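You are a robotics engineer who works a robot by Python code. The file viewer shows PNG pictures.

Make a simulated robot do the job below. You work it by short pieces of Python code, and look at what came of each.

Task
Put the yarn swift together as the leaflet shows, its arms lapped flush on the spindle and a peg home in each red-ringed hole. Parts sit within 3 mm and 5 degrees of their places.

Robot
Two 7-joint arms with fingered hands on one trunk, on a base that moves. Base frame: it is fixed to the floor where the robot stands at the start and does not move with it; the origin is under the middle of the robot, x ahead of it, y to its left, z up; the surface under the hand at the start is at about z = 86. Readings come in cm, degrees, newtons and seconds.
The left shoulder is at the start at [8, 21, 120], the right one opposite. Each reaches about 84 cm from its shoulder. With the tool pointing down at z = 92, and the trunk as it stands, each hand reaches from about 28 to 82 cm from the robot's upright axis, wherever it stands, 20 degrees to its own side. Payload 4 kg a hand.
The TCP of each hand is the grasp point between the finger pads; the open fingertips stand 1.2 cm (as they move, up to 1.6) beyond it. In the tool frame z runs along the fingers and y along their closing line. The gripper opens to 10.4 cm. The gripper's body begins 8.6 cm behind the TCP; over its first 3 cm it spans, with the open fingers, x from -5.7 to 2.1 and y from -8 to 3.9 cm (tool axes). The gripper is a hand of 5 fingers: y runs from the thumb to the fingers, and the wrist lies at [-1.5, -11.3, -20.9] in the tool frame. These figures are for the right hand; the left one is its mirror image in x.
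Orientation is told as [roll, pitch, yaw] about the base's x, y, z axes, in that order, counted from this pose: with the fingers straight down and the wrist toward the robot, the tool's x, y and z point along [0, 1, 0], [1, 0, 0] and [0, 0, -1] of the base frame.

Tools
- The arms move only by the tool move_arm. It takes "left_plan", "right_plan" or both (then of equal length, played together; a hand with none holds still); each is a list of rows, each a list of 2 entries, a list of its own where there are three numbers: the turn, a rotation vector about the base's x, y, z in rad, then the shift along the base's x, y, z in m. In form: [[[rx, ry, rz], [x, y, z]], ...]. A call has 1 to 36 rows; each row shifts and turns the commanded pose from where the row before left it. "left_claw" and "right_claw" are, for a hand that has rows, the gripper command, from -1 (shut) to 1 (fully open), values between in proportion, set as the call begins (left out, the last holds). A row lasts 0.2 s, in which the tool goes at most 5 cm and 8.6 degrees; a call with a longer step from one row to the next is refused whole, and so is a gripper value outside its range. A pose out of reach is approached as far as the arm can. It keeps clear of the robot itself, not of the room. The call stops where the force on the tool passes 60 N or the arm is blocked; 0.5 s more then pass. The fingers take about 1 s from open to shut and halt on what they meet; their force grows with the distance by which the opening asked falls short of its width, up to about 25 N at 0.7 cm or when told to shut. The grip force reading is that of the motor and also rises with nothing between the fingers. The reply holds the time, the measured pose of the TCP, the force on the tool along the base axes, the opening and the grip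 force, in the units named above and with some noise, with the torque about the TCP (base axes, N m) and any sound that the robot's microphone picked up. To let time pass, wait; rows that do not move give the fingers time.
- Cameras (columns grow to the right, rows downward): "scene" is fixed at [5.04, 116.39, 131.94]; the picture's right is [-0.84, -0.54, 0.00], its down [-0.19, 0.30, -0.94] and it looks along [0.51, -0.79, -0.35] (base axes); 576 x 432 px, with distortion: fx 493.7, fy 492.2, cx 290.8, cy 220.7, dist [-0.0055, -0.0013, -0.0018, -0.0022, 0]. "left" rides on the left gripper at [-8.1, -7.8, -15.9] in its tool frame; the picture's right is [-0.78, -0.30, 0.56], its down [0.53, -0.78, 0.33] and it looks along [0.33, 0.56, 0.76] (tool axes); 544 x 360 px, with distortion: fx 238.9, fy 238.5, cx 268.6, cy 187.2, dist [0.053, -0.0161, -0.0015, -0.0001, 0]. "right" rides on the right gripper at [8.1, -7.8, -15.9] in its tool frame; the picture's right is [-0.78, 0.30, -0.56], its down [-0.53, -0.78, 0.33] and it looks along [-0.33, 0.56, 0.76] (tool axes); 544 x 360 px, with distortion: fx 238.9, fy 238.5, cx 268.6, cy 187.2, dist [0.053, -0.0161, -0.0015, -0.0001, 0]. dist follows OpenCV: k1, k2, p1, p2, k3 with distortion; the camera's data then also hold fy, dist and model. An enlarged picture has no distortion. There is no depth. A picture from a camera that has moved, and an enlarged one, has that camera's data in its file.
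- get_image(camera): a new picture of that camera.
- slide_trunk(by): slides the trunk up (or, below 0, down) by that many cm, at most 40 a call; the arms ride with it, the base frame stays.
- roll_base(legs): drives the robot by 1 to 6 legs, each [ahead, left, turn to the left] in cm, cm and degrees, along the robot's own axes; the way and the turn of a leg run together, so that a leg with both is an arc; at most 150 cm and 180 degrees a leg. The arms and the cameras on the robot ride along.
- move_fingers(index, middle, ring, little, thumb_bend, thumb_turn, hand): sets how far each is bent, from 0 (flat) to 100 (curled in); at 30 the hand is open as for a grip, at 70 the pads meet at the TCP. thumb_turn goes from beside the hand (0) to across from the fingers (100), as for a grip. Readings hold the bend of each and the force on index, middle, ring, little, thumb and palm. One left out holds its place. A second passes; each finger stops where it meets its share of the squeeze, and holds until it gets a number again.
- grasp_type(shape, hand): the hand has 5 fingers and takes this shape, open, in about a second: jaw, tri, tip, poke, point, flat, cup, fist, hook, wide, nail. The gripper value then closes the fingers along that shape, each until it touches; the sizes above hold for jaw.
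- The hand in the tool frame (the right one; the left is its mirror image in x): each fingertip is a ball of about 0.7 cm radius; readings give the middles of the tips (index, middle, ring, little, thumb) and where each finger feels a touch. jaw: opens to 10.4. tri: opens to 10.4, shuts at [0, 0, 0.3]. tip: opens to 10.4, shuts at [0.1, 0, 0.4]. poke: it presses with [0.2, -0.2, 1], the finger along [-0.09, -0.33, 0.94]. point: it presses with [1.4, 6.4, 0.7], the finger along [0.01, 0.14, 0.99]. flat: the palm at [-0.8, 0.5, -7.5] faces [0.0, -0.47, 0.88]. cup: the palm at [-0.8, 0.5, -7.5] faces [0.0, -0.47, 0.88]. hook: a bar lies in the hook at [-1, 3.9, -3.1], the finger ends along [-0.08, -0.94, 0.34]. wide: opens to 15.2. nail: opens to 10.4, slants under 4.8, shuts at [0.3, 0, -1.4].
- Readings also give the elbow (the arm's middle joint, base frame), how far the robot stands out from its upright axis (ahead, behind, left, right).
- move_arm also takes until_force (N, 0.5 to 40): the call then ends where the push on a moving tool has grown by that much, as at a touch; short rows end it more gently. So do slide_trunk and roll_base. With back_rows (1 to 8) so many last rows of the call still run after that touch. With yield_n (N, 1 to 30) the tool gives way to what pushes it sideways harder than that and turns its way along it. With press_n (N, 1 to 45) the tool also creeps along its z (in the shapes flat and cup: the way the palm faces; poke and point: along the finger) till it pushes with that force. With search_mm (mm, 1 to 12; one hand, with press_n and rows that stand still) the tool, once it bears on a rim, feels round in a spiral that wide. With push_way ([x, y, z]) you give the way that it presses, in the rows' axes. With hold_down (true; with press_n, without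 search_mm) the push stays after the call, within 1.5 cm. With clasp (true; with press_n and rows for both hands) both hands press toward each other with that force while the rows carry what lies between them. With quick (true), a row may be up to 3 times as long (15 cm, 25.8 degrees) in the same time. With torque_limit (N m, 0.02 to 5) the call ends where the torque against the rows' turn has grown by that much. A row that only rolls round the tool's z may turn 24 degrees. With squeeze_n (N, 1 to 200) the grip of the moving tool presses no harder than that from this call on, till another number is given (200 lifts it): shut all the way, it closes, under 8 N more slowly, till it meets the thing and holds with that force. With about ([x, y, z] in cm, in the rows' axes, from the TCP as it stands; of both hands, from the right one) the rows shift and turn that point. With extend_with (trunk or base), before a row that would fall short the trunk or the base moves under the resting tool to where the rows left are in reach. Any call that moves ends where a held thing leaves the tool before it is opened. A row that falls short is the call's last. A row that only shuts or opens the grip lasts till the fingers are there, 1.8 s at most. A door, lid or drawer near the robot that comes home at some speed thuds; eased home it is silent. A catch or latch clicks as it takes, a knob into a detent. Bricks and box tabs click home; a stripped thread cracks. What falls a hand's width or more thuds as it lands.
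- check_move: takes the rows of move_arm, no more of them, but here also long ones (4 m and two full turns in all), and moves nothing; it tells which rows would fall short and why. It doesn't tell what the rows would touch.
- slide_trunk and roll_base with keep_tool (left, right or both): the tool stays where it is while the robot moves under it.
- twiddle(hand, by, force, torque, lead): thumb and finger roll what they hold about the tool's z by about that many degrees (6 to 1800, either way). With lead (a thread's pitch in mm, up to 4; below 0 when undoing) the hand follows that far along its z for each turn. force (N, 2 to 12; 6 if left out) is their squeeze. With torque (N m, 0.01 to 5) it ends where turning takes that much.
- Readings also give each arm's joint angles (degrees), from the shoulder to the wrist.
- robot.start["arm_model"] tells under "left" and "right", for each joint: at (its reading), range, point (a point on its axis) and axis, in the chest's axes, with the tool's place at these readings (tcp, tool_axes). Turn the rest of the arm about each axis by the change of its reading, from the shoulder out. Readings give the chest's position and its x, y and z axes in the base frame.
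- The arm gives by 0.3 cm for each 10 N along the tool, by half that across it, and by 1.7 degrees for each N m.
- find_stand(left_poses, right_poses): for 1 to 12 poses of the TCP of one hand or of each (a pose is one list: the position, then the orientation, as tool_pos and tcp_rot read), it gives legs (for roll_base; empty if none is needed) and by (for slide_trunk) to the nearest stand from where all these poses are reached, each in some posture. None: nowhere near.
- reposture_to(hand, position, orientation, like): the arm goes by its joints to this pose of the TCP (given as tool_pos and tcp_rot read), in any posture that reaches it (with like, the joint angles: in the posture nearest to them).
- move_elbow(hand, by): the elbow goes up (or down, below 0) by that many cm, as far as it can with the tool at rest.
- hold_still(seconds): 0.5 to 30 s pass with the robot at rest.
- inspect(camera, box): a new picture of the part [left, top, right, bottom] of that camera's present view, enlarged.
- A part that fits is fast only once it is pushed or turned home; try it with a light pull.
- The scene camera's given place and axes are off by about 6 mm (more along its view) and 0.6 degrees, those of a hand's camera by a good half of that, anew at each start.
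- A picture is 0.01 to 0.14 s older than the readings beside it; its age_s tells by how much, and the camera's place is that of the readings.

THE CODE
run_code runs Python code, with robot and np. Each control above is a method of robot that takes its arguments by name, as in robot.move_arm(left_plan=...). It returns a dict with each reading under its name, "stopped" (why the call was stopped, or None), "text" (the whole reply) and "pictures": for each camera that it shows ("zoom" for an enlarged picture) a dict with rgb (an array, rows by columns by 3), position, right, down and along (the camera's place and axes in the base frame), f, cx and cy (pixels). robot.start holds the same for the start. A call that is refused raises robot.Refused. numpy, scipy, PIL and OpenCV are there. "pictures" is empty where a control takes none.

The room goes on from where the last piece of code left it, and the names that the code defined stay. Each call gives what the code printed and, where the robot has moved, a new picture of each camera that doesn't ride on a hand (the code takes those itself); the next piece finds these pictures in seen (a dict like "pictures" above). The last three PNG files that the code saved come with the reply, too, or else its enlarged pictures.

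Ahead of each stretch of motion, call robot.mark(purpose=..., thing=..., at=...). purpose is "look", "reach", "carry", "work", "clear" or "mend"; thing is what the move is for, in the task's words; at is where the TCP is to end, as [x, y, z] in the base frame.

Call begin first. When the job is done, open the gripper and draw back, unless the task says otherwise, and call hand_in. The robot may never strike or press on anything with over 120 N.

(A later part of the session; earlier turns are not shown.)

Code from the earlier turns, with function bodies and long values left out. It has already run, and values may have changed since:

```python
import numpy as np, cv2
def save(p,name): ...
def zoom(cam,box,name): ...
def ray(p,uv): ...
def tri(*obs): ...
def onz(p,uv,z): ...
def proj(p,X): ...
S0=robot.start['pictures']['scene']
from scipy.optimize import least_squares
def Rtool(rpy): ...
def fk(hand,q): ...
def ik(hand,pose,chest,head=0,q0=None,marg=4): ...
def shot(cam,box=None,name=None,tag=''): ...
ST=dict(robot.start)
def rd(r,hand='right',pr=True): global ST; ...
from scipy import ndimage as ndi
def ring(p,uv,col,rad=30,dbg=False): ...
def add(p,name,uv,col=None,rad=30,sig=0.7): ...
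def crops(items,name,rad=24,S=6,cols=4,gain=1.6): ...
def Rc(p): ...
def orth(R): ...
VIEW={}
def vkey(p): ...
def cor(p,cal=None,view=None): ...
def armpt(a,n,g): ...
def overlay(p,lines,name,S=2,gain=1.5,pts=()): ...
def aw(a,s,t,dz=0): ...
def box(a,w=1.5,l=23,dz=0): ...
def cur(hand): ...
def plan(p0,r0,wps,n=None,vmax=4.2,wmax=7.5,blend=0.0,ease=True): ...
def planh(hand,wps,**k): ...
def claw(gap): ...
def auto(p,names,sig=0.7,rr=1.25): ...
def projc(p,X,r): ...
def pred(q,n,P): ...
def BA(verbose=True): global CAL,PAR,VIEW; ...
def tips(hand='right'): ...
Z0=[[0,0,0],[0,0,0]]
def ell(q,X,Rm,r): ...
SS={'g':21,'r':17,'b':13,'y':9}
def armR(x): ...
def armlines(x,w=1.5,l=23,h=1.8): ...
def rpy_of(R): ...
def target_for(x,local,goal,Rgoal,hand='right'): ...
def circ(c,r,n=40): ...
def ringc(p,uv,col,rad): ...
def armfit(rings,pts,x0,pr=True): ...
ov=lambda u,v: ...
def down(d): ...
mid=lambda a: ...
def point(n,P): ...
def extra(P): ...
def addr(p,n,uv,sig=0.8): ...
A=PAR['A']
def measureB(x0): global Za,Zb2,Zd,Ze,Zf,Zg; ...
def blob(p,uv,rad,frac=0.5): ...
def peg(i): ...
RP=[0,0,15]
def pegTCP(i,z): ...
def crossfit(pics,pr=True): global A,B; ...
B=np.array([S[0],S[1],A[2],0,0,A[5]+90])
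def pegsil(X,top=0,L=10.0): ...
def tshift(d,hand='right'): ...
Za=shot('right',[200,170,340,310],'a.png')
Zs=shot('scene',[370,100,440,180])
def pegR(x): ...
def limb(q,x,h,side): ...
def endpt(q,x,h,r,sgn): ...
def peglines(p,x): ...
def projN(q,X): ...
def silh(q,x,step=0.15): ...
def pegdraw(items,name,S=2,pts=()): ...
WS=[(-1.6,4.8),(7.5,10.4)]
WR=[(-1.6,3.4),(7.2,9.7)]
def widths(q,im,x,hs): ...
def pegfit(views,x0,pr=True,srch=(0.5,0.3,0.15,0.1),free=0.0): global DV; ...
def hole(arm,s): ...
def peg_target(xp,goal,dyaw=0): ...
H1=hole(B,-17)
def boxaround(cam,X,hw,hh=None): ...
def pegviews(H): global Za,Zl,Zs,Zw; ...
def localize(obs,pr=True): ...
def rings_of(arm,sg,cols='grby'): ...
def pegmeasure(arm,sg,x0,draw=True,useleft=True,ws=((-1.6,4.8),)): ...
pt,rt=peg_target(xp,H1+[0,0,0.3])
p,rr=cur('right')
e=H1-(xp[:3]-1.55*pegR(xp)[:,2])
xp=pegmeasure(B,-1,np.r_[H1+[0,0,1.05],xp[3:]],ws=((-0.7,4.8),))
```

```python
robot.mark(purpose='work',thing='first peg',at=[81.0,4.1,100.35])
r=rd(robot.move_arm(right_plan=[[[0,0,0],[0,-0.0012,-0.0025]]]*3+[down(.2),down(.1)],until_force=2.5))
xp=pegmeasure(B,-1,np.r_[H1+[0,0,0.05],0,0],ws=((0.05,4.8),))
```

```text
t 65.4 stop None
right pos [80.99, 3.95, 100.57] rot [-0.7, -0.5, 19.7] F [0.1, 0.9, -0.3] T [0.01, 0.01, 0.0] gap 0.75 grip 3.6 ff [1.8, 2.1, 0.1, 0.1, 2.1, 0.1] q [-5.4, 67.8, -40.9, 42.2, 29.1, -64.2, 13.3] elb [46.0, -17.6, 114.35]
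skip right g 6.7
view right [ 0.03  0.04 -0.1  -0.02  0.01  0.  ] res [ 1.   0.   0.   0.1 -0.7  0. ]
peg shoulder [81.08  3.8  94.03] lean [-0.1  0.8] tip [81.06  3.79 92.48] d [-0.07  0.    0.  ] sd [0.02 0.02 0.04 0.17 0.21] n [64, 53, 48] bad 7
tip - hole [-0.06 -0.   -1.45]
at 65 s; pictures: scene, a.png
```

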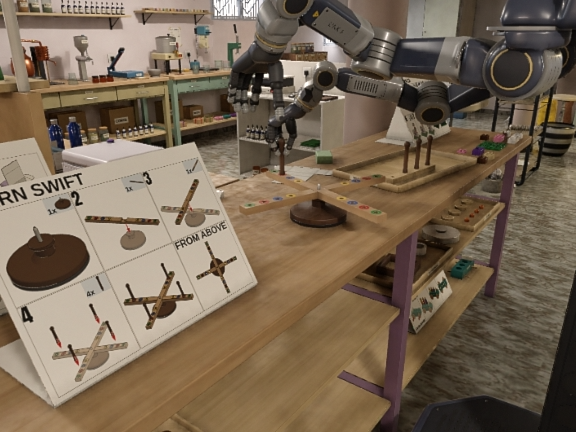

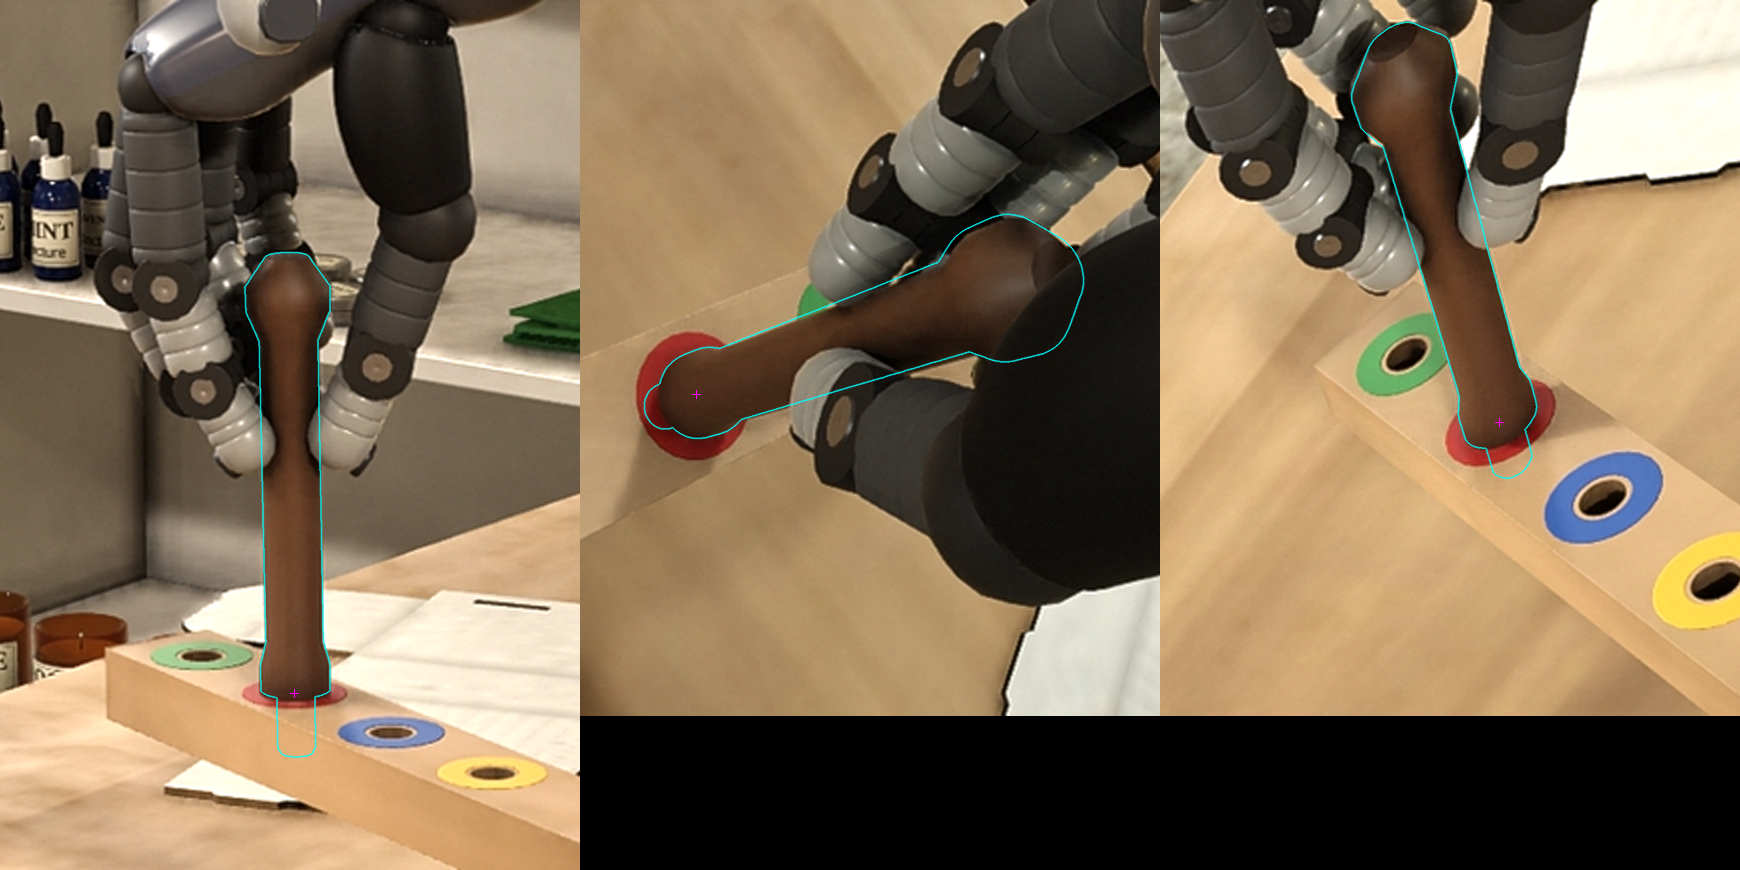

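```python
ch=np.array(ST['chest position'])
def track(hand,goal,q=None,p0=None,n=8):
    q=np.array(ST[hand+'_joint angles'] if q is None else q,float);p0=np.r_[cur(hand)] if p0 is None else np.array(p0,float)
    for a in np.linspace(0,1,n+1)[1:]:
        q,e,pts=ik(hand,p0+(np.array(goal,float)-p0)*a,ch,q0=q,marg=0.5)
    return q,e,pts
def segd(a,b,c,d):
    t=np.linspace(0,1,30)[:,None];return np.linalg.norm((a+(b-a)*t)[:,None]-(c+(d-c)*t)[None],axis=2).min()
H2=hole(A,17);H3=hole(B,17);H4=hole(A,-17);print(H2,H3,H4)
RG={'H2':list(H2[:2])+[107,0,0,35],'H3':list(H3[:2])+[107,0,0,45],'H3b':list(H3[:2])+[107,0,0,20],'H4':list(H4[:2])+[107,0,0,20]}
RS={k:track('right',g) for k,g in RG.items()}
for k,v in RS.items(): print(k,v[0].round(),round(v[1],2),v[2][3].round(),v[2][5].round())
for g in ([62,38,118,0,0,-25],[60,54,120,0,0,-25],[60,54,120,0,0,0],[58,58,120,0,0,15],[55,60,122,0,-15,20],[50,55,125,0,-30,10]):
    q,e,pts=track('left',g)
    d={k:round(min(segd(pts[i],pts[j],v[2][m],v[2][n]) for i,j in((1,3),(3,5)) for m,n in((3,5),(5,6))),1) for k,v in RS.items()}
    print(g,q.round(),round(e,2),'elbow',pts[3].round(),d,'scene px',[proj(S0,pts[i]).round() for i in(3,5)],proj(S0,np.array(g[:3],float)).round())
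```

```text
[71.51417233 25.95866581 93.86252839] [49.59601335 16.5225389  93.83593735] [59.30357393 -5.77304149 93.85633025]
H2 [-32.  81. -41.  25.  33. -64.  14.] 0.0 [ 45.  -4. 121.] [ 63.  18. 128.]
H3 [-12.  54. -50. 100.  29. -97.  31.] 0.0 [ 42. -15. 108.] [ 43.   7. 128.]
H3b [ -20.   55.  -50.   98.   15. -109.   54.] 0.0 [ 42. -12. 109.] [ 39.  11. 128.]
H4 [  20.   46.  -43.  110.   28. -103.   21.] 0.0 [ 38. -27. 105.] [ 49. -11. 128.]
[62, 38, 118, 0, 0, -25] [ -10.   93.   69.   86.  -52. -114.  -86.] 0.0 elbow [ 48.  16. 128.] {'H2': np.float64(10.8), 'H3': np.float64(8.5), 'H3b': np.float64(6.5), 'H4': np.float64(27.1)} scene px [array([378.,  54.]), array([287., -13.])] [263. 111.]
[60, 54, 120, 0, 0, -25] [  20.  100.   75.   58.  -51. -113.  -91.] 0.0 elbow [ 47.  32. 132.] {'H2': np.float64(21.1), 'H3': np.float64(21.5), 'H3b': np.float64(17.5), 'H4': np.float64(41.6)} scene px [array([349.,  36.]), array([232., -40.])] [215. 112.]
[60, 54, 120, 0, 0, 0] [  11.   97.   70.   72.  -53. -104.  -74.] 0.0 elbow [ 48.  27. 130.] {'H2': np.float64(17.4), 'H3': np.float64(18.0), 'H3b': np.float64(14.8), 'H4': np.float64(38.0)} scene px [array([354.,  44.]), array([264., -37.])] [215. 112.]
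[58, 58, 120, 0, 0, 15] [ 14.  97.  69.  74. -55. -98. -65.] 0.0 elbow [ 48.  29. 130.] {'H2': np.float64(18.1), 'H3': np.float64(18.8), 'H3b': np.float64(15.5), 'H4': np.float64(39.0)} scene px [array([351.,  45.]), array([271., -39.])] [208. 116.]
[55, 60, 122, 0, -15, 20] [ 14.  98.  73.  88. -46. -96. -74.] 0.0 elbow [ 48.  28. 131.] {'H2': np.float64(18.3), 'H3': np.float64(18.9), 'H3b': np.float64(15.5), 'H4': np.float64(39.0)} scene px [array([352.,  40.]), array([324., -28.])] [214. 106.]
[50, 55, 125, 0, -30, 10] [  15.  106.   79.  105.  -41. -113.  -93.] 0.0 elbow [ 47.  29. 135.] {'H2': np.float64(20.2), 'H3': np.float64(20.3), 'H3b': np.float64(16.2), 'H4': np.float64(39.8)} scene px [array([357.,  16.]), array([402., -14.])] [260.  84.]
at 65 s; pictures: none, as the robot has not moved
```

```python
r=rd(robot.move_arm(right_plan=[down(.12)],until_force=2.5))
p,rr=cur('right')
robot.mark(purpose='clear',thing='first peg',at=[float(p[0]),float(p[1]),107.])
r=rd(robot.move_arm(right_plan=[Z0],right_claw=claw(4.0)))
OFF=np.array([-0.12,0.18,0])
def pegTCP(i,z): 
    X=peg(i)-Rtool(RP)@OFF;X[2]=z;return X
robot.mark(purpose='reach',thing='second peg',at=[float(x) for x in pegTCP(2,95.0)])
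p,rr=cur('right')
rp=plan(p,rr,[([p[0],p[1],108],rr),(pegTCP(2,105)+[2,4,0],RP),(pegTCP(2,101),RP)],vmax=4.3,blend=2)
lp=planh('left',[([60,54,120],[0,0,-15])],n=len(rp))
print(len(rp),robot.check_move(right_plan=rp,left_plan=lp)['text'])
r=rd(robot.move_arm(right_plan=rp,left_plan=lp),'both')
Za=shot('right',[200,170,340,310]);Zb2=shot('scene',[230,130,410,265],'b.png');Zc=shot('left',name='c.png')
```

```text
t 65.9 stop None
right pos [80.98, 3.99, 100.41] rot [-0.7, -0.5, 19.7] F [-0.6, -0.9, -0.5] T [0.01, 0.02, 0.02] gap 0.75 grip 3.0 ff [1.8, 2.2, 0.1, 0.0, 2.1, 0.1] q [-5.5, 67.8, -40.9, 41.9, 29.0, -64.0, 13.4] elb [46.06, -17.41, 114.3]
t 67.3 stop None
right pos [80.98, 3.99, 100.43] rot [-0.7, -0.5, 19.7] F [-0.4, -0.3, 1.2] T [0.0, 0.0, 0.03] gap 3.84 grip 0.1 ff [0.0, 0.0, 0.0, 0.0, 0.1, 0.0] q [-5.5, 67.8, -40.9, 41.9, 29.0, -64.0, 13.4] elb [46.06, -17.41, 114.3]
15 every row is in reach
left fingertips at the last pose, as now bent (base frame): [[65.4, 51.8, 119.6], [66.0, 53.4, 119.5], [66.5, 55.0, 120.0], [66.6, 56.6, 121.9], [54.3, 55.4, 119.7]]
right fingertips at the last pose, as now bent (base frame): [[61.5, -35.3, 100.6], [62.0, -37.0, 100.6], [62.5, -38.6, 101.0], [63.0, -40.0, 102.2], [56.4, -37.3, 100.7]]
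t 71.4 stop None
left pos [59.95, 53.85, 119.91] rot [-0.1, 0.0, -14.9] F [-0.4, 0.1, 0.5] T [0.02, -0.01, -0.01] gap 10.38 grip 0.1 ff [0.0, 0.1, 0.0, 0.1, 0.0, 0.0] q [15.3, 106.0, 83.8, 64.9, -64.1, -104.0, -88.5] elb [47.05, 28.85, 135.01]
right pos [58.94, -36.55, 100.92] rot [-0.1, 0.1, 15.2] F [0.0, -0.6, 0.0] T [-0.01, -0.01, 0.03] gap 3.85 grip 0.1 ff [0.1, 0.1, 0.0, 0.0, 0.0, 0.0] q [60.8, 38.2, -32.7, 96.5, 44.1, -94.8, -26.3] elb [26.41, -34.52, 102.09]
at 71 s; pictures: scene, b.png, c.png
```

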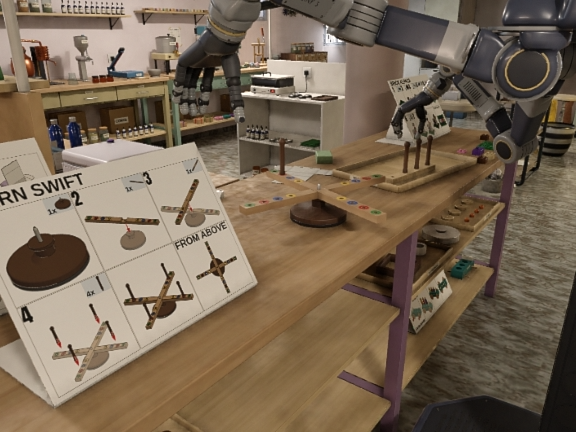

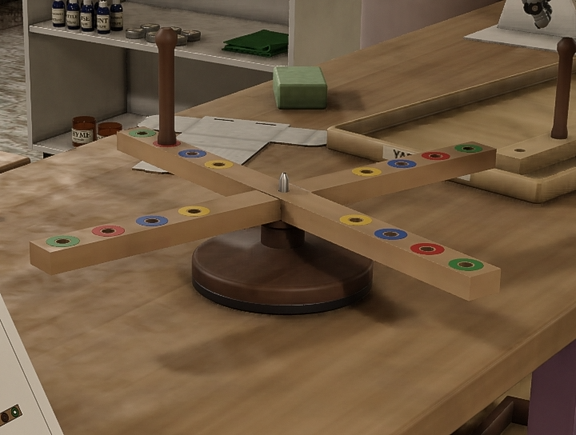

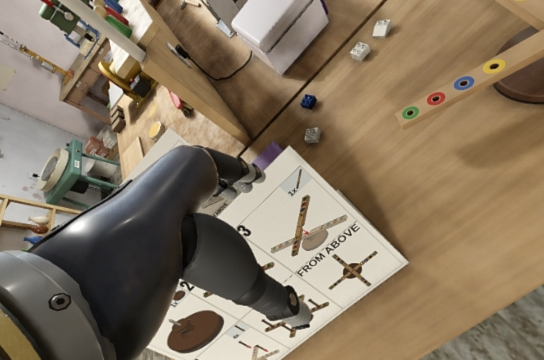

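```python
def standfit(p,X0):
    """standing peg seen by one camera: x,y only"""
    q=cor(p);a=np.log(np.asarray(p['rgb']).astype(float)+8);im=ndi.gaussian_filter(a[...,1]-np.clip(a[...,0]-a[...,1],0,0.55),0.8)
    x=np.r_[X0-[0,0,10.3],0,0]
    for sr in(0.45,0.25,0.12):
        L,Nn,_=silh(q,x);X=x[:3]+L;uv=projN(q,X);keep=[];M=[];SC=[]
        for j in range(len(L)):
            if L[j,2]<0.05: continue
            sc=q['f']/((X[j]-q['position'])@q['along']);t=np.arange(-sr*sc-1,sr*sc+1,0.25);pts=uv[j][None]+t[:,None]*Nn[j]
            g=ndi.gaussian_filter1d(np.gradient(ndi.map_coordinates(im,[pts[:,1],pts[:,0]],order=1))*4,2);i=np.argmax(g)
            if g[i]<0.04 or i in(0,len(g)-1): continue
            keep.append(j);M.append(pts[i]);SC.append(sc)
        s=least_squares(lambda y:((projN(q,np.r_[y,x[2]]+L[keep])-np.array(M))*Nn[keep]).sum(1)/np.array(SC)/0.03,x[:2],loss='cauchy',f_scale=2);x[:2]=s.x
    print('standing peg',x[:2].round(2),'model',X0[:2].round(2),'n',len(keep),'bad',int((np.abs(s.fun)>3).sum()));return x
def grip_peg(i,gap):
    global r
    xs=standfit(Za,peg(i));p,rr=cur('right')
    T=np.r_[xs[:2],0]-Rtool(RP)@OFF;T[2]=95.0
    r=rd(robot.move_arm(right_plan=plan(p,rr,[([T[0],T[1],99],RP),(T,RP)],n=5,blend=1)))
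    Z=shot('right',[200,170,340,310]);xs=standfit(Z,peg(i));p,rr=cur('right');o=Rtool(rr).T@(xs[:3]-p);print('peg in tool',o.round(2))
    return Z,xs,o
Z,xs,o=grip_peg(2,0.45)
pegdraw([(Z,xs)],'a.png',pts=tips())
```

```text
standing peg [ 59.41 -36.73] model [ 59.27 -36.67] n 100 bad 1
t 72.7 stop None
right pos [59.5, -36.81, 94.99] rot [0.0, 0.2, 15.2] F [0.3, -0.2, -0.3] T [0.01, -0.01, -0.04] gap 3.85 grip 0.0 ff [0.0, 0.0, 0.1, 0.0, 0.0, 0.0] q [61.7, 31.2, -34.1, 92.4, 40.6, -87.0, -32.8] elb [24.35, -31.86, 100.66]
standing peg [ 59.28 -36.47] model [ 59.27 -36.67] n 109 bad 3
peg in tool [ 0.39 -0.1   6.66]
at 73 s; pictures: scene, a.png
```

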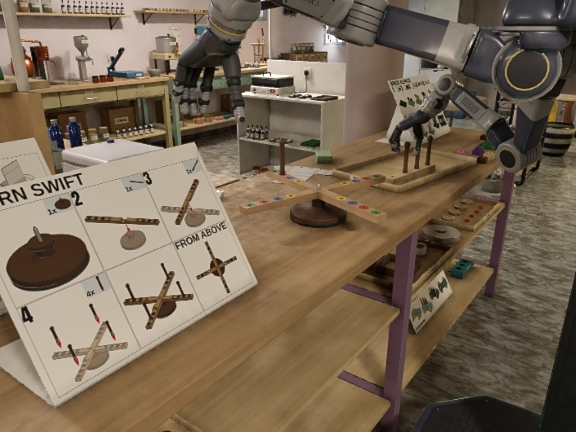

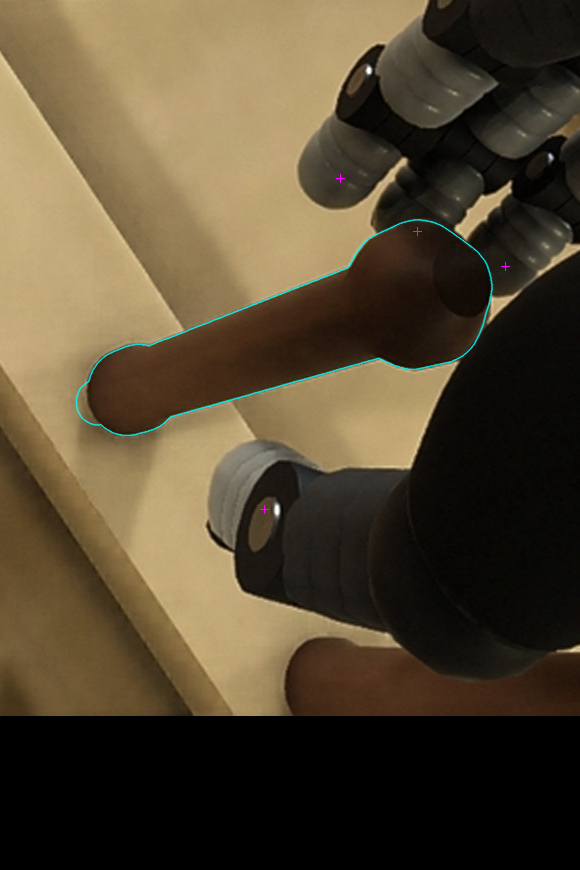

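```python
Zs=shot('scene',[375,110,445,190]);overlay(Zs,pegsil(peg(2),L=10.3),'c.png',pts=tips())
x=pegfit([(Z,[(0.05,10.4)])],xs);p,rr=cur('right');print(Rtool(rr).T@(x[:3]+DV-p))
print(r['text'][r['text'].find('trunk'):])
```

```text
peg shoulder [ 59.27 -36.45  88.27] lean [0.3 0.3] tip [ 59.27 -36.44  86.72] d [-0.  0. -0.] sd [0.04 0.03 0.07 0.19 0.29] n [110] bad 1
[ 0.40448318 -0.10167462  6.71975694]
trunk travel left (down, up): [-64.6, 19.4]
robot x, y, heading: [11.09, 1.86, 0.0]
stands out: [57.1, 27.0, 60.9, 48.2]
chest position: [11.14, 2.04, 126.99]
chest axes: [[1.0, 0.002, -0.0026], [-0.002, 1.0, -0.0001], [0.0026, 0.0001, 1.0]]
at 73 s; pictures: c.png
```

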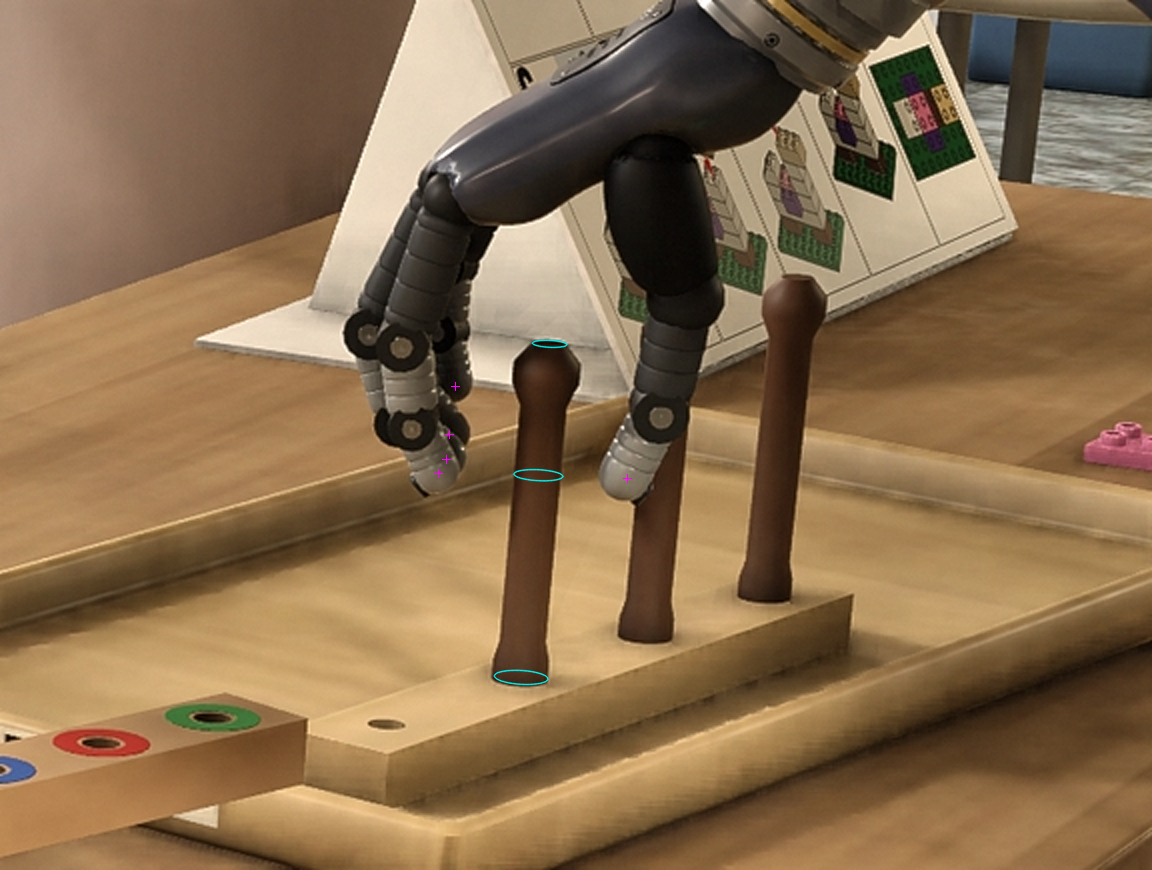

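```python
d=o[:2]-OFF[:2]
r=rd(robot.move_arm(right_plan=[tshift([d[0]*.9,d[1]*.9,0])]))
Z=shot('right',[200,170,340,310]);xs=standfit(Z,peg(2));p,rr=cur('right');o=Rtool(rr).T@(xs[:3]-p);print('peg in tool',o.round(2))
if -0.25<o[0]<0.12 and -0.05<o[1]<0.35:
    r=rd(robot.move_arm(right_plan=[Z0],right_claw=claw(0.42)));print(r['right_fingertips'],r.get('right_touch'),r['right_bend'])
    Za=shot('right',[200,170,340,310]);Zs=shot('scene',[375,110,445,190])
    xp=pegfit([(Zs,[(0.05,4.8),(7.5,10.4)]),(Za,[(0.05,3.4),(7.2,9.7)])],xs,free=0.03);pegdraw([(Zs,xp),(Za,np.r_[xp[:3]+DV,xp[3:]])],'a.png')
```

```text
t 73.2 stop None
right pos [59.05, -36.28, 95.1] rot [-0.1, 0.1, 15.1] F [-1.0, 0.0, -1.8] T [-0.02, 0.04, -0.02] gap 3.85 grip 0.1 ff [0.1, 0.0, 0.0, 0.0, 0.0, 0.0] q [61.9, 30.3, -34.3, 93.9, 40.1, -87.4, -32.5] elb [24.37, -31.34, 100.13]
standing peg [ 59.23 -36.48] model [ 59.27 -36.67] n 103 bad 5
peg in tool [-0.23  0.13  6.77]
t 74.7 stop None
right pos [59.07, -36.29, 95.09] rot [-0.1, 0.1, 15.2] F [1.2, -0.6, 1.3] T [-0.02, -0.03, -0.01] gap 0.86 grip 15.7 ff [8.0, 9.1, 0.0, 0.1, 10.5, 0.0] q [61.9, 30.3, -34.3, 93.8, 40.2, -87.4, -32.5] elb [24.37, -31.34, 100.13]
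[[0.66, 0.89, 0.32], [-1.09, 1.12, 0.36], [-2.79, 0.68, 0.06], [-4.15, 0.84, -1.28], [0.12, -0.8, 0.06]] [[0.18, 0.68, 0.3], [-0.82, 0.89, 0.43], None, None, [-0.14, -0.28, 0.16]] [70.0, 66.0, 70.0, 70.0, 67.0, 100.0]
peg shoulder [ 59.27 -36.6   88.52] lean [-2.2  2.3] tip [ 59.21 -36.66  86.98] d [-0.11 -0.01 -0.  ] sd [0.02 0.04 0.02 0.14 0.1 ] n [111, 47] bad 9
at 75 s; pictures: scene, a.png
```

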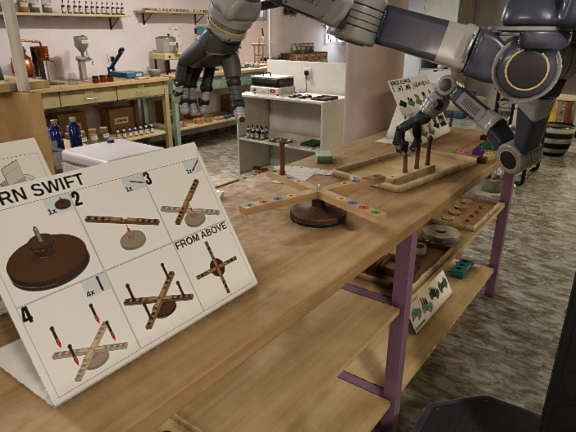

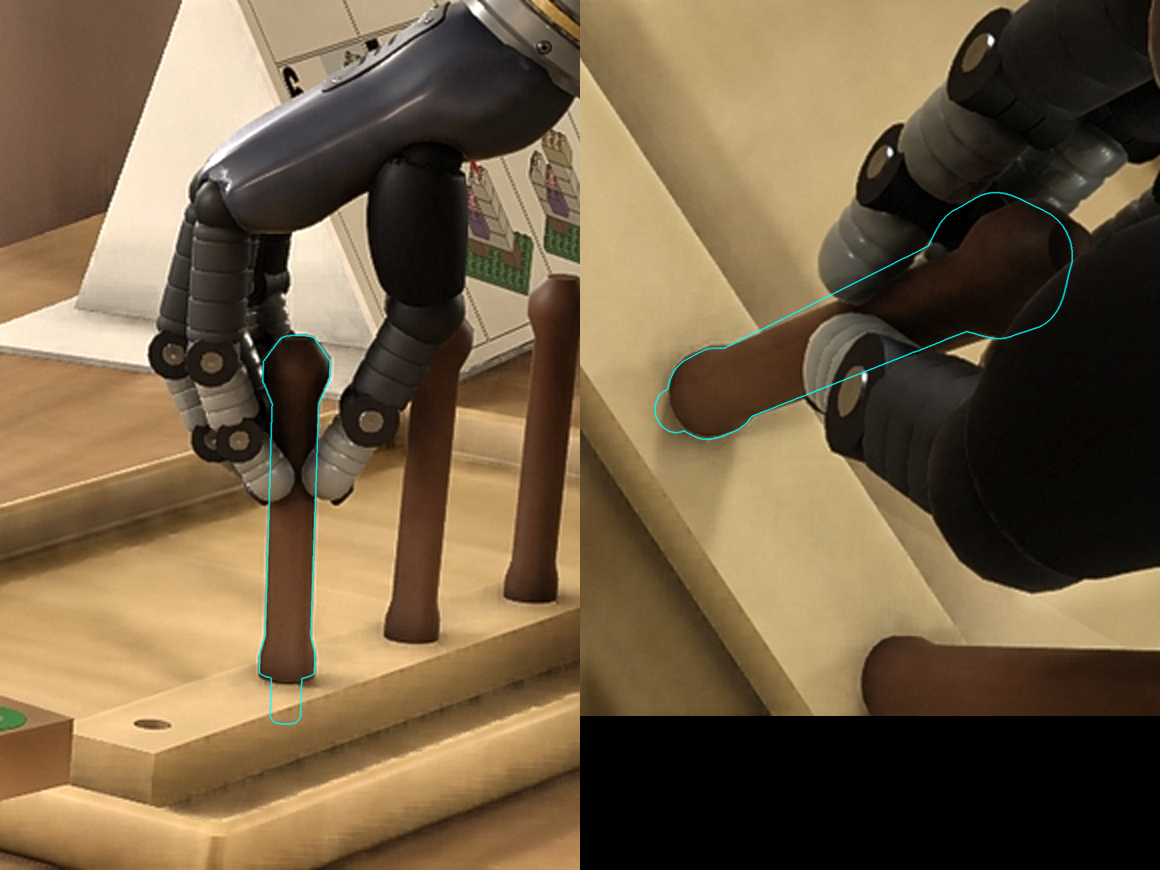

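```python
robot.mark(purpose='carry',thing='second peg',at=[71.5,26.,100.5])
r=rd(robot.move_arm(right_plan=[tshift([0.15,-0.25,-0.15]),down(-.6),down(-1.0),down(-1.4),down(-1.6),down(-1.2)]));print(r['right_fingertips'],r.get('right_touch'))
Za=shot('right',[200,170,340,310]);Zs=shot('scene',[375,100,445,180])
p,rr=cur('right')
xp=pegfit([(Zs,WS),(Za,WR)],np.r_[p+Rtool(rr)@[-0.3,0.1,6.6],0,2],free=0.05);pegdraw([(Zs,xp),(Za,np.r_[xp[:3]+DV,xp[3:]])],'a.png')
print(Rtool(rr).T@(xp[:3]+DV-p),Rtool(rr).T@pegR(xp)[:,2])
```

```text
t 76.4 stop None
right pos [58.8, -35.95, 101.08] rot [-0.1, 0.1, 15.2] F [0.1, 0.8, -0.1] T [0.01, 0.02, 0.0] gap 0.66 grip 11.6 ff [4.8, 8.7, 0.0, 0.0, 8.7, 0.0] q [61.1, 37.6, -33.0, 97.7, 44.0, -95.1, -25.8] elb [26.07, -34.64, 102.25]
[[0.59, 0.68, 0.34], [-1.17, 1.11, 0.36], [-2.77, 0.52, 0.06], [-4.25, 0.75, -1.21], [0.08, -0.95, 0.17]] [[0.22, 0.48, 0.32], [-0.87, 0.79, 0.4], None, None, [-0.07, -0.44, 0.18]]
peg shoulder [ 58.81 -36.52  94.29] lean [0.  3.5] tip [ 58.71 -36.52  92.74] d [ 0.   -0.03  0.05] sd [0.02 0.06 0.02 0.11 0.08] n [148, 67] bad 4
[-0.56831408 -0.13643835  6.73561051] [-0.01823952  0.05750203 -0.99817876]
at 76 s; pictures: scene, a.png
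```

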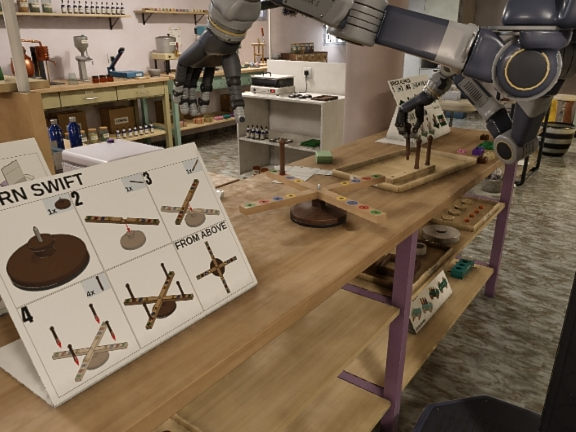

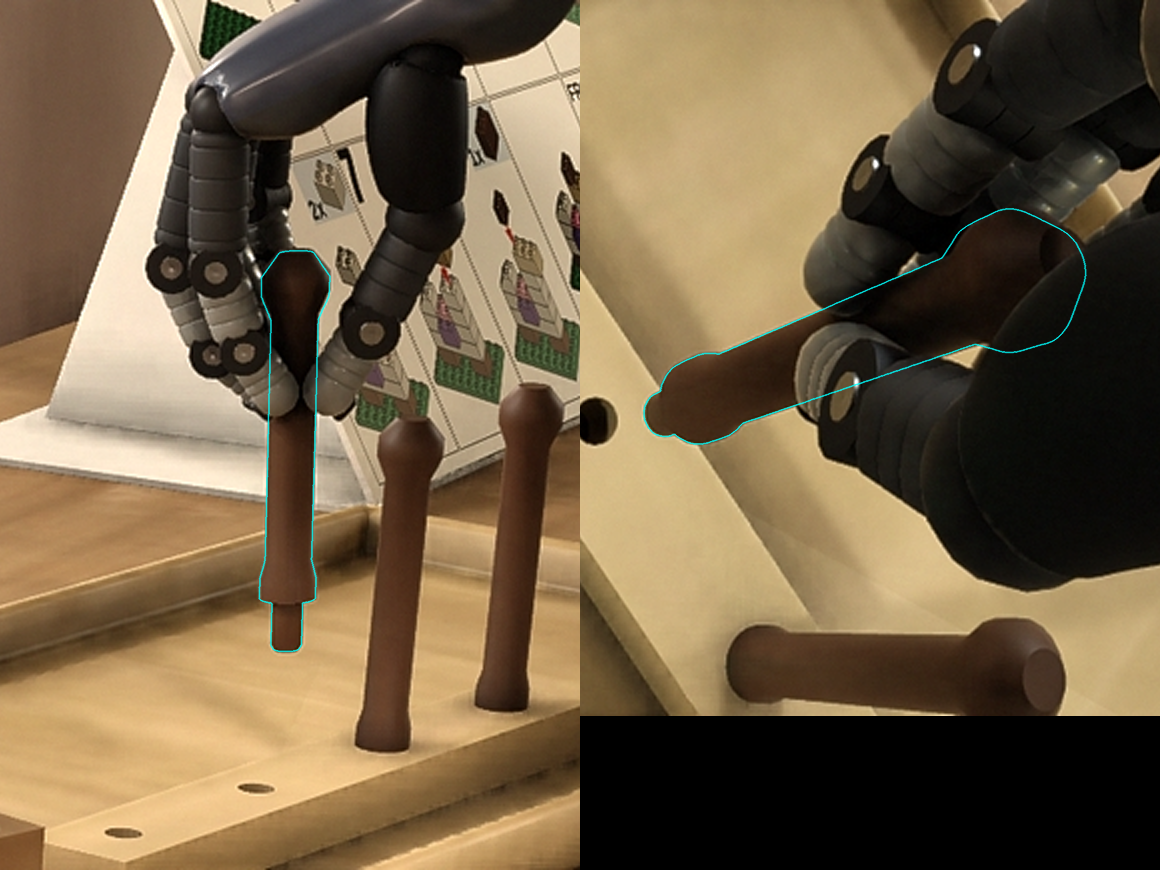

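```python
xq=np.r_[xp[:3]+DV,xp[3:]]
pt,rt=peg_target(xq,H2+[0,0,0.9],20)
p,rr=cur('right')
rp=plan(p,rr,[(p+[2,4,4],rr),([pt[0]-0.5,pt[1]-3,105.3],rt),(pt,rt)],vmax=4.2,blend=2.2)
print(pt,rt,len(rp));c=robot.check_move(right_plan=rp)['text'];print(c)
assert c.startswith('every row')
r=rd(robot.move_arm(right_plan=rp));print(r['right_fingertips'],r.get('right_touch'))
xp=pegmeasure(A,1,np.r_[H2+[0,0,2.45],0,0])
```

```text
[ 70.91086069  26.37890129 103.03335144] [-1.04683794 -3.29644191 35.22642008] 18
every row is in reach
right fingertips at the last pose, as now bent (base frame): [[71.1, 26.9, 102.8], [72.4, 25.7, 102.7], [72.8, 24.0, 103.0], [73.7, 23.0, 104.3], [70.0, 25.6, 102.8]]
t 81.3 stop None
right pos [70.74, 26.12, 103.12] rot [-0.8, -3.6, 35.2] F [0.1, 0.2, 0.3] T [-0.01, -0.01, 0.0] gap 0.66 grip 6.5 ff [1.4, 4.7, 0.0, 0.0, 4.4, 0.1] q [-28.2, 73.1, -45.0, 36.5, 29.0, -61.3, 20.7] elb [44.42, -6.77, 117.12]
[[0.58, 0.81, 0.27], [-1.17, 1.11, 0.36], [-2.76, 0.4, 0.11], [-4.25, 0.75, -1.21], [-0.07, -1.08, 0.17]] [[0.13, 0.5, 0.17], [-0.93, 0.68, 0.45], None, None, [-0.21, -0.47, 0.33]]
view right [ 0.01  0.08 -0.01 -0.03  0.01  0.  ] res [-0.6  0.4  1.4 -0.5 -0.5  0.4 -0.3  0. ]
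peg shoulder [71.48 25.95 96.27] lean [ 1.3 -1.9] tip [71.53 25.99 94.72] d [-0. -0. -0.] sd [0.01 0.01 0.01 0.11 0.14] n [89, 60, 59] bad 4
tip - hole [0.01 0.03 0.86]
at 81 s; pictures: scene, a.png
```

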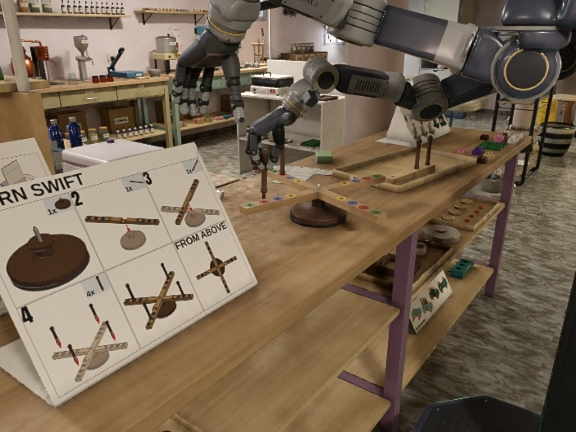

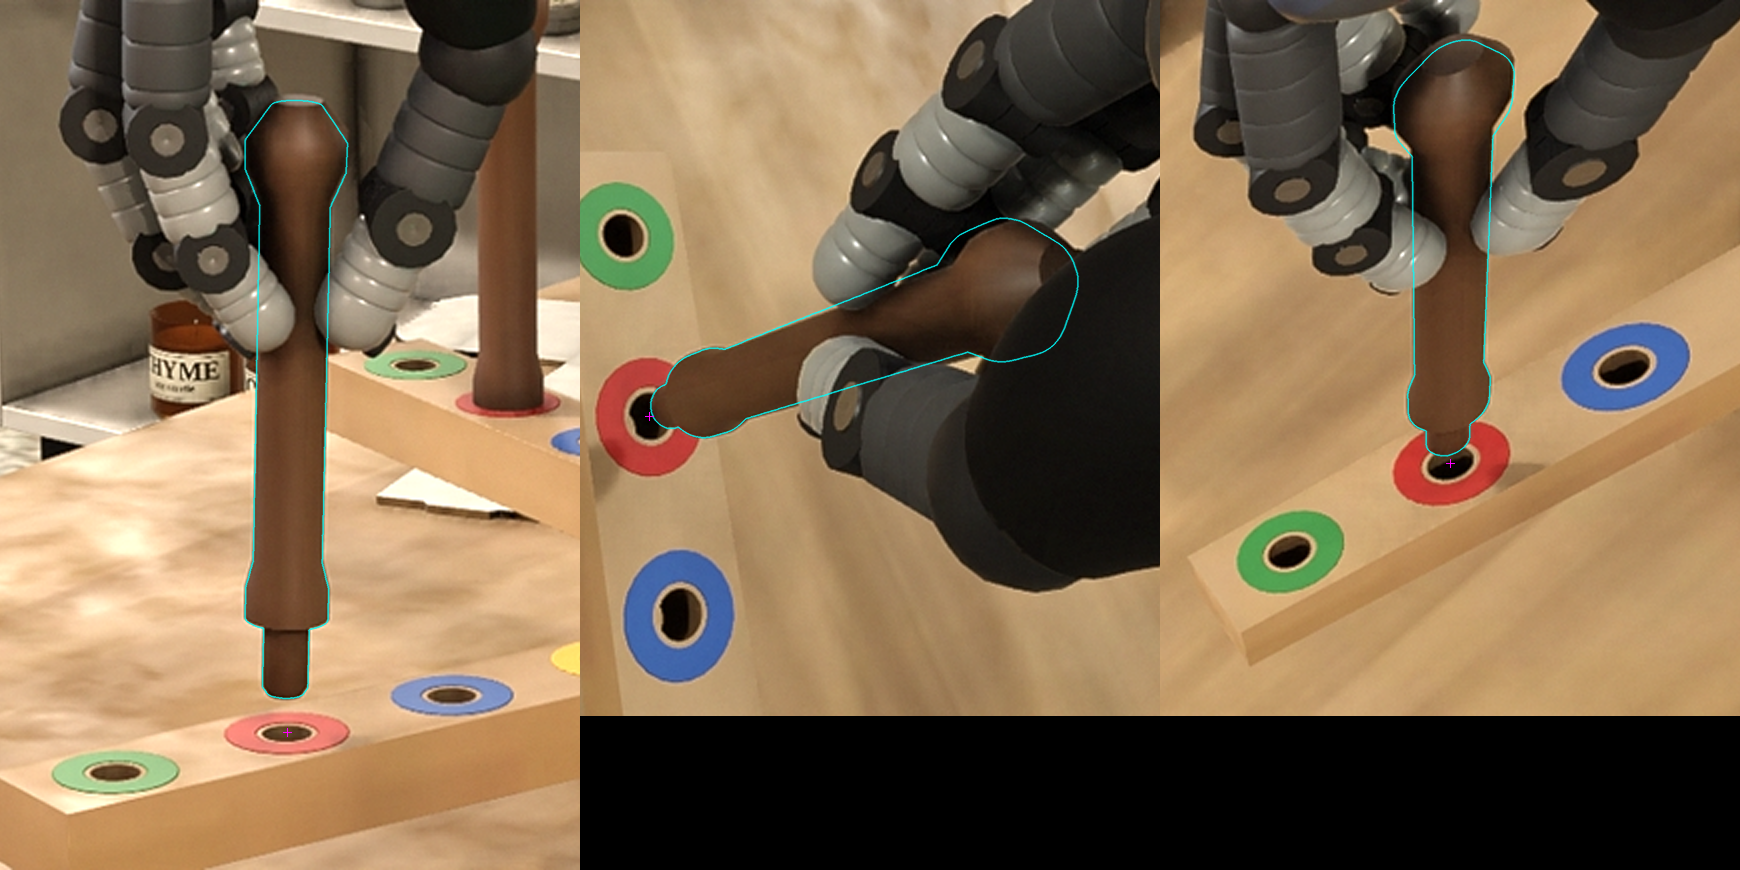

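```python
robot.mark(purpose='work',thing='second peg',at=[70.9,26.3,100.6])
r=rd(robot.move_arm(right_plan=[down(.35),down(.35),down(.25),down(.25),down(.2)],until_force=2.5))
xp=pegmeasure(A,1,np.r_[H2+[0,0,1.0],xp[3:]],ws=((-0.7,4.8),))
```

```text
t 82.8 stop None
right pos [70.76, 26.08, 101.69] rot [-0.8, -3.6, 35.2] F [0.0, 0.3, 0.6] T [0.0, 0.03, 0.0] gap 0.52 grip 2.8 ff [1.7, 4.7, 0.0, 0.0, 4.2, 0.0] q [-28.5, 71.9, -45.1, 35.7, 28.5, -59.5, 20.8] elb [44.32, -6.84, 116.27]
skip right r 2.5
view right [ 0.19 -0.08 -0.24 -0.01  0.07  0.06] res [ 2.2 -3.1  0.1  1.1 -1.3  1.4]
peg shoulder [71.55 25.73 95.35] lean [-0.5 -4.2] tip [71.67 25.71 93.8 ] d [-0. -0. -0.] sd [0.01 0.01 0.02 0.09 0.13] n [73, 52, 43] bad 3
tip - hole [ 0.15 -0.25 -0.06]
at 83 s; pictures: scene, a.png
```

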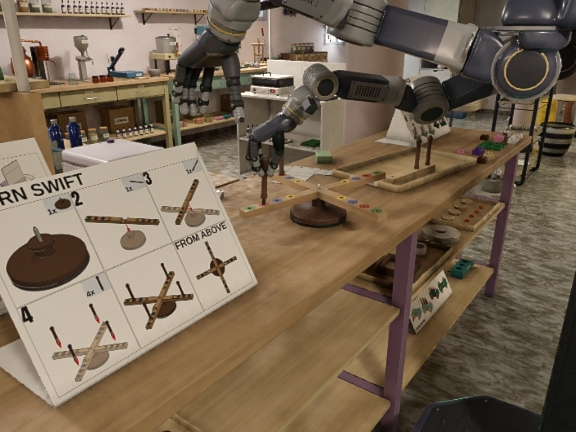

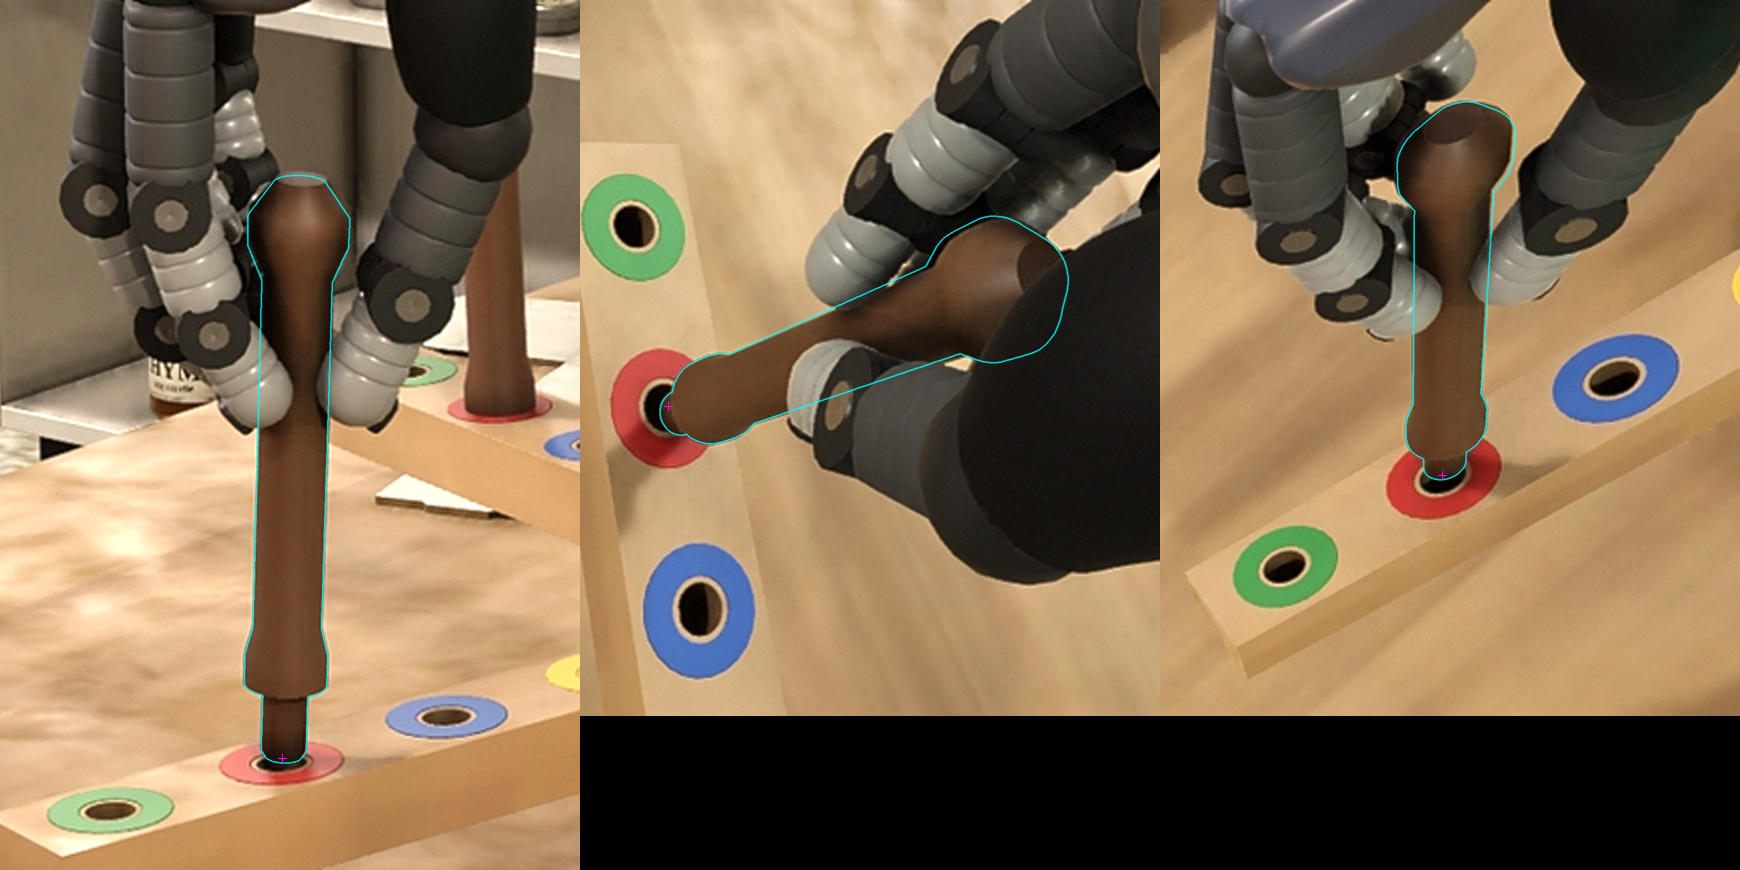

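```python
robot.mark(purpose='mend',thing='second peg',at=[70.7,26.2,102.45])
for k in list(VIEW):
    if k[0]=='scene': VIEW[k]=np.zeros(6)
r=rd(robot.move_arm(right_plan=[down(-.3),down(-.3),[[0,0,0],[-0.0005,0.0015,0.0015]]]))
Zb2=shot('scene',[230,130,410,265],'b.png');Zc=shot('left',[380,20,544,150])
A=armfit([(Zb2,n,None) for n in ['g','b','y','y2','b2','r2','g2']]+[(Zc,n,None) for n in 'gby'],[],A)
H2=hole(A,17);print(H2)
xp=pegmeasure(A,1,np.r_[H2+[0,0,1.7],xp[3:]])
```

```text
t 83.8 stop None
right pos [70.68, 26.22, 102.45] rot [-0.8, -3.6, 35.2] F [-0.2, 0.3, -0.6] T [0.04, -0.03, 0.0] gap 0.52 grip 3.0 ff [0.4, 2.9, 0.0, 0.1, 2.8, 0.0] q [-28.5, 72.5, -44.9, 36.1, 28.5, -60.4, 20.9] elb [44.57, -6.98, 116.7]
arm pos [65.42 10.06 93.85] tilt,roll,yaw [ 1.00e-02 -7.80e-01 -2.15e+01] sd [0.03 0.04 0.04 0.1  0.64 0.11] cost 11.4 50
[71.64635591 25.8767349  93.84955315]
view right [-0.02  0.13 -0.05 -0.04 -0.    0.01] res [-0.6  0.4  1.6 -0.5 -0.6  0.5 -0.4  0.1]
peg shoulder [71.45 26.04 95.57] lean [-0.1 -3.9] tip [71.55 26.04 94.02] d [ 0.   -0.16  0.  ] sd [0.02 0.02 0.02 0.11 0.13] n [84, 58, 55] bad 5
tip - hole [-0.09  0.16  0.17]
at 84 s; pictures: scene, b.png, a.png
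```

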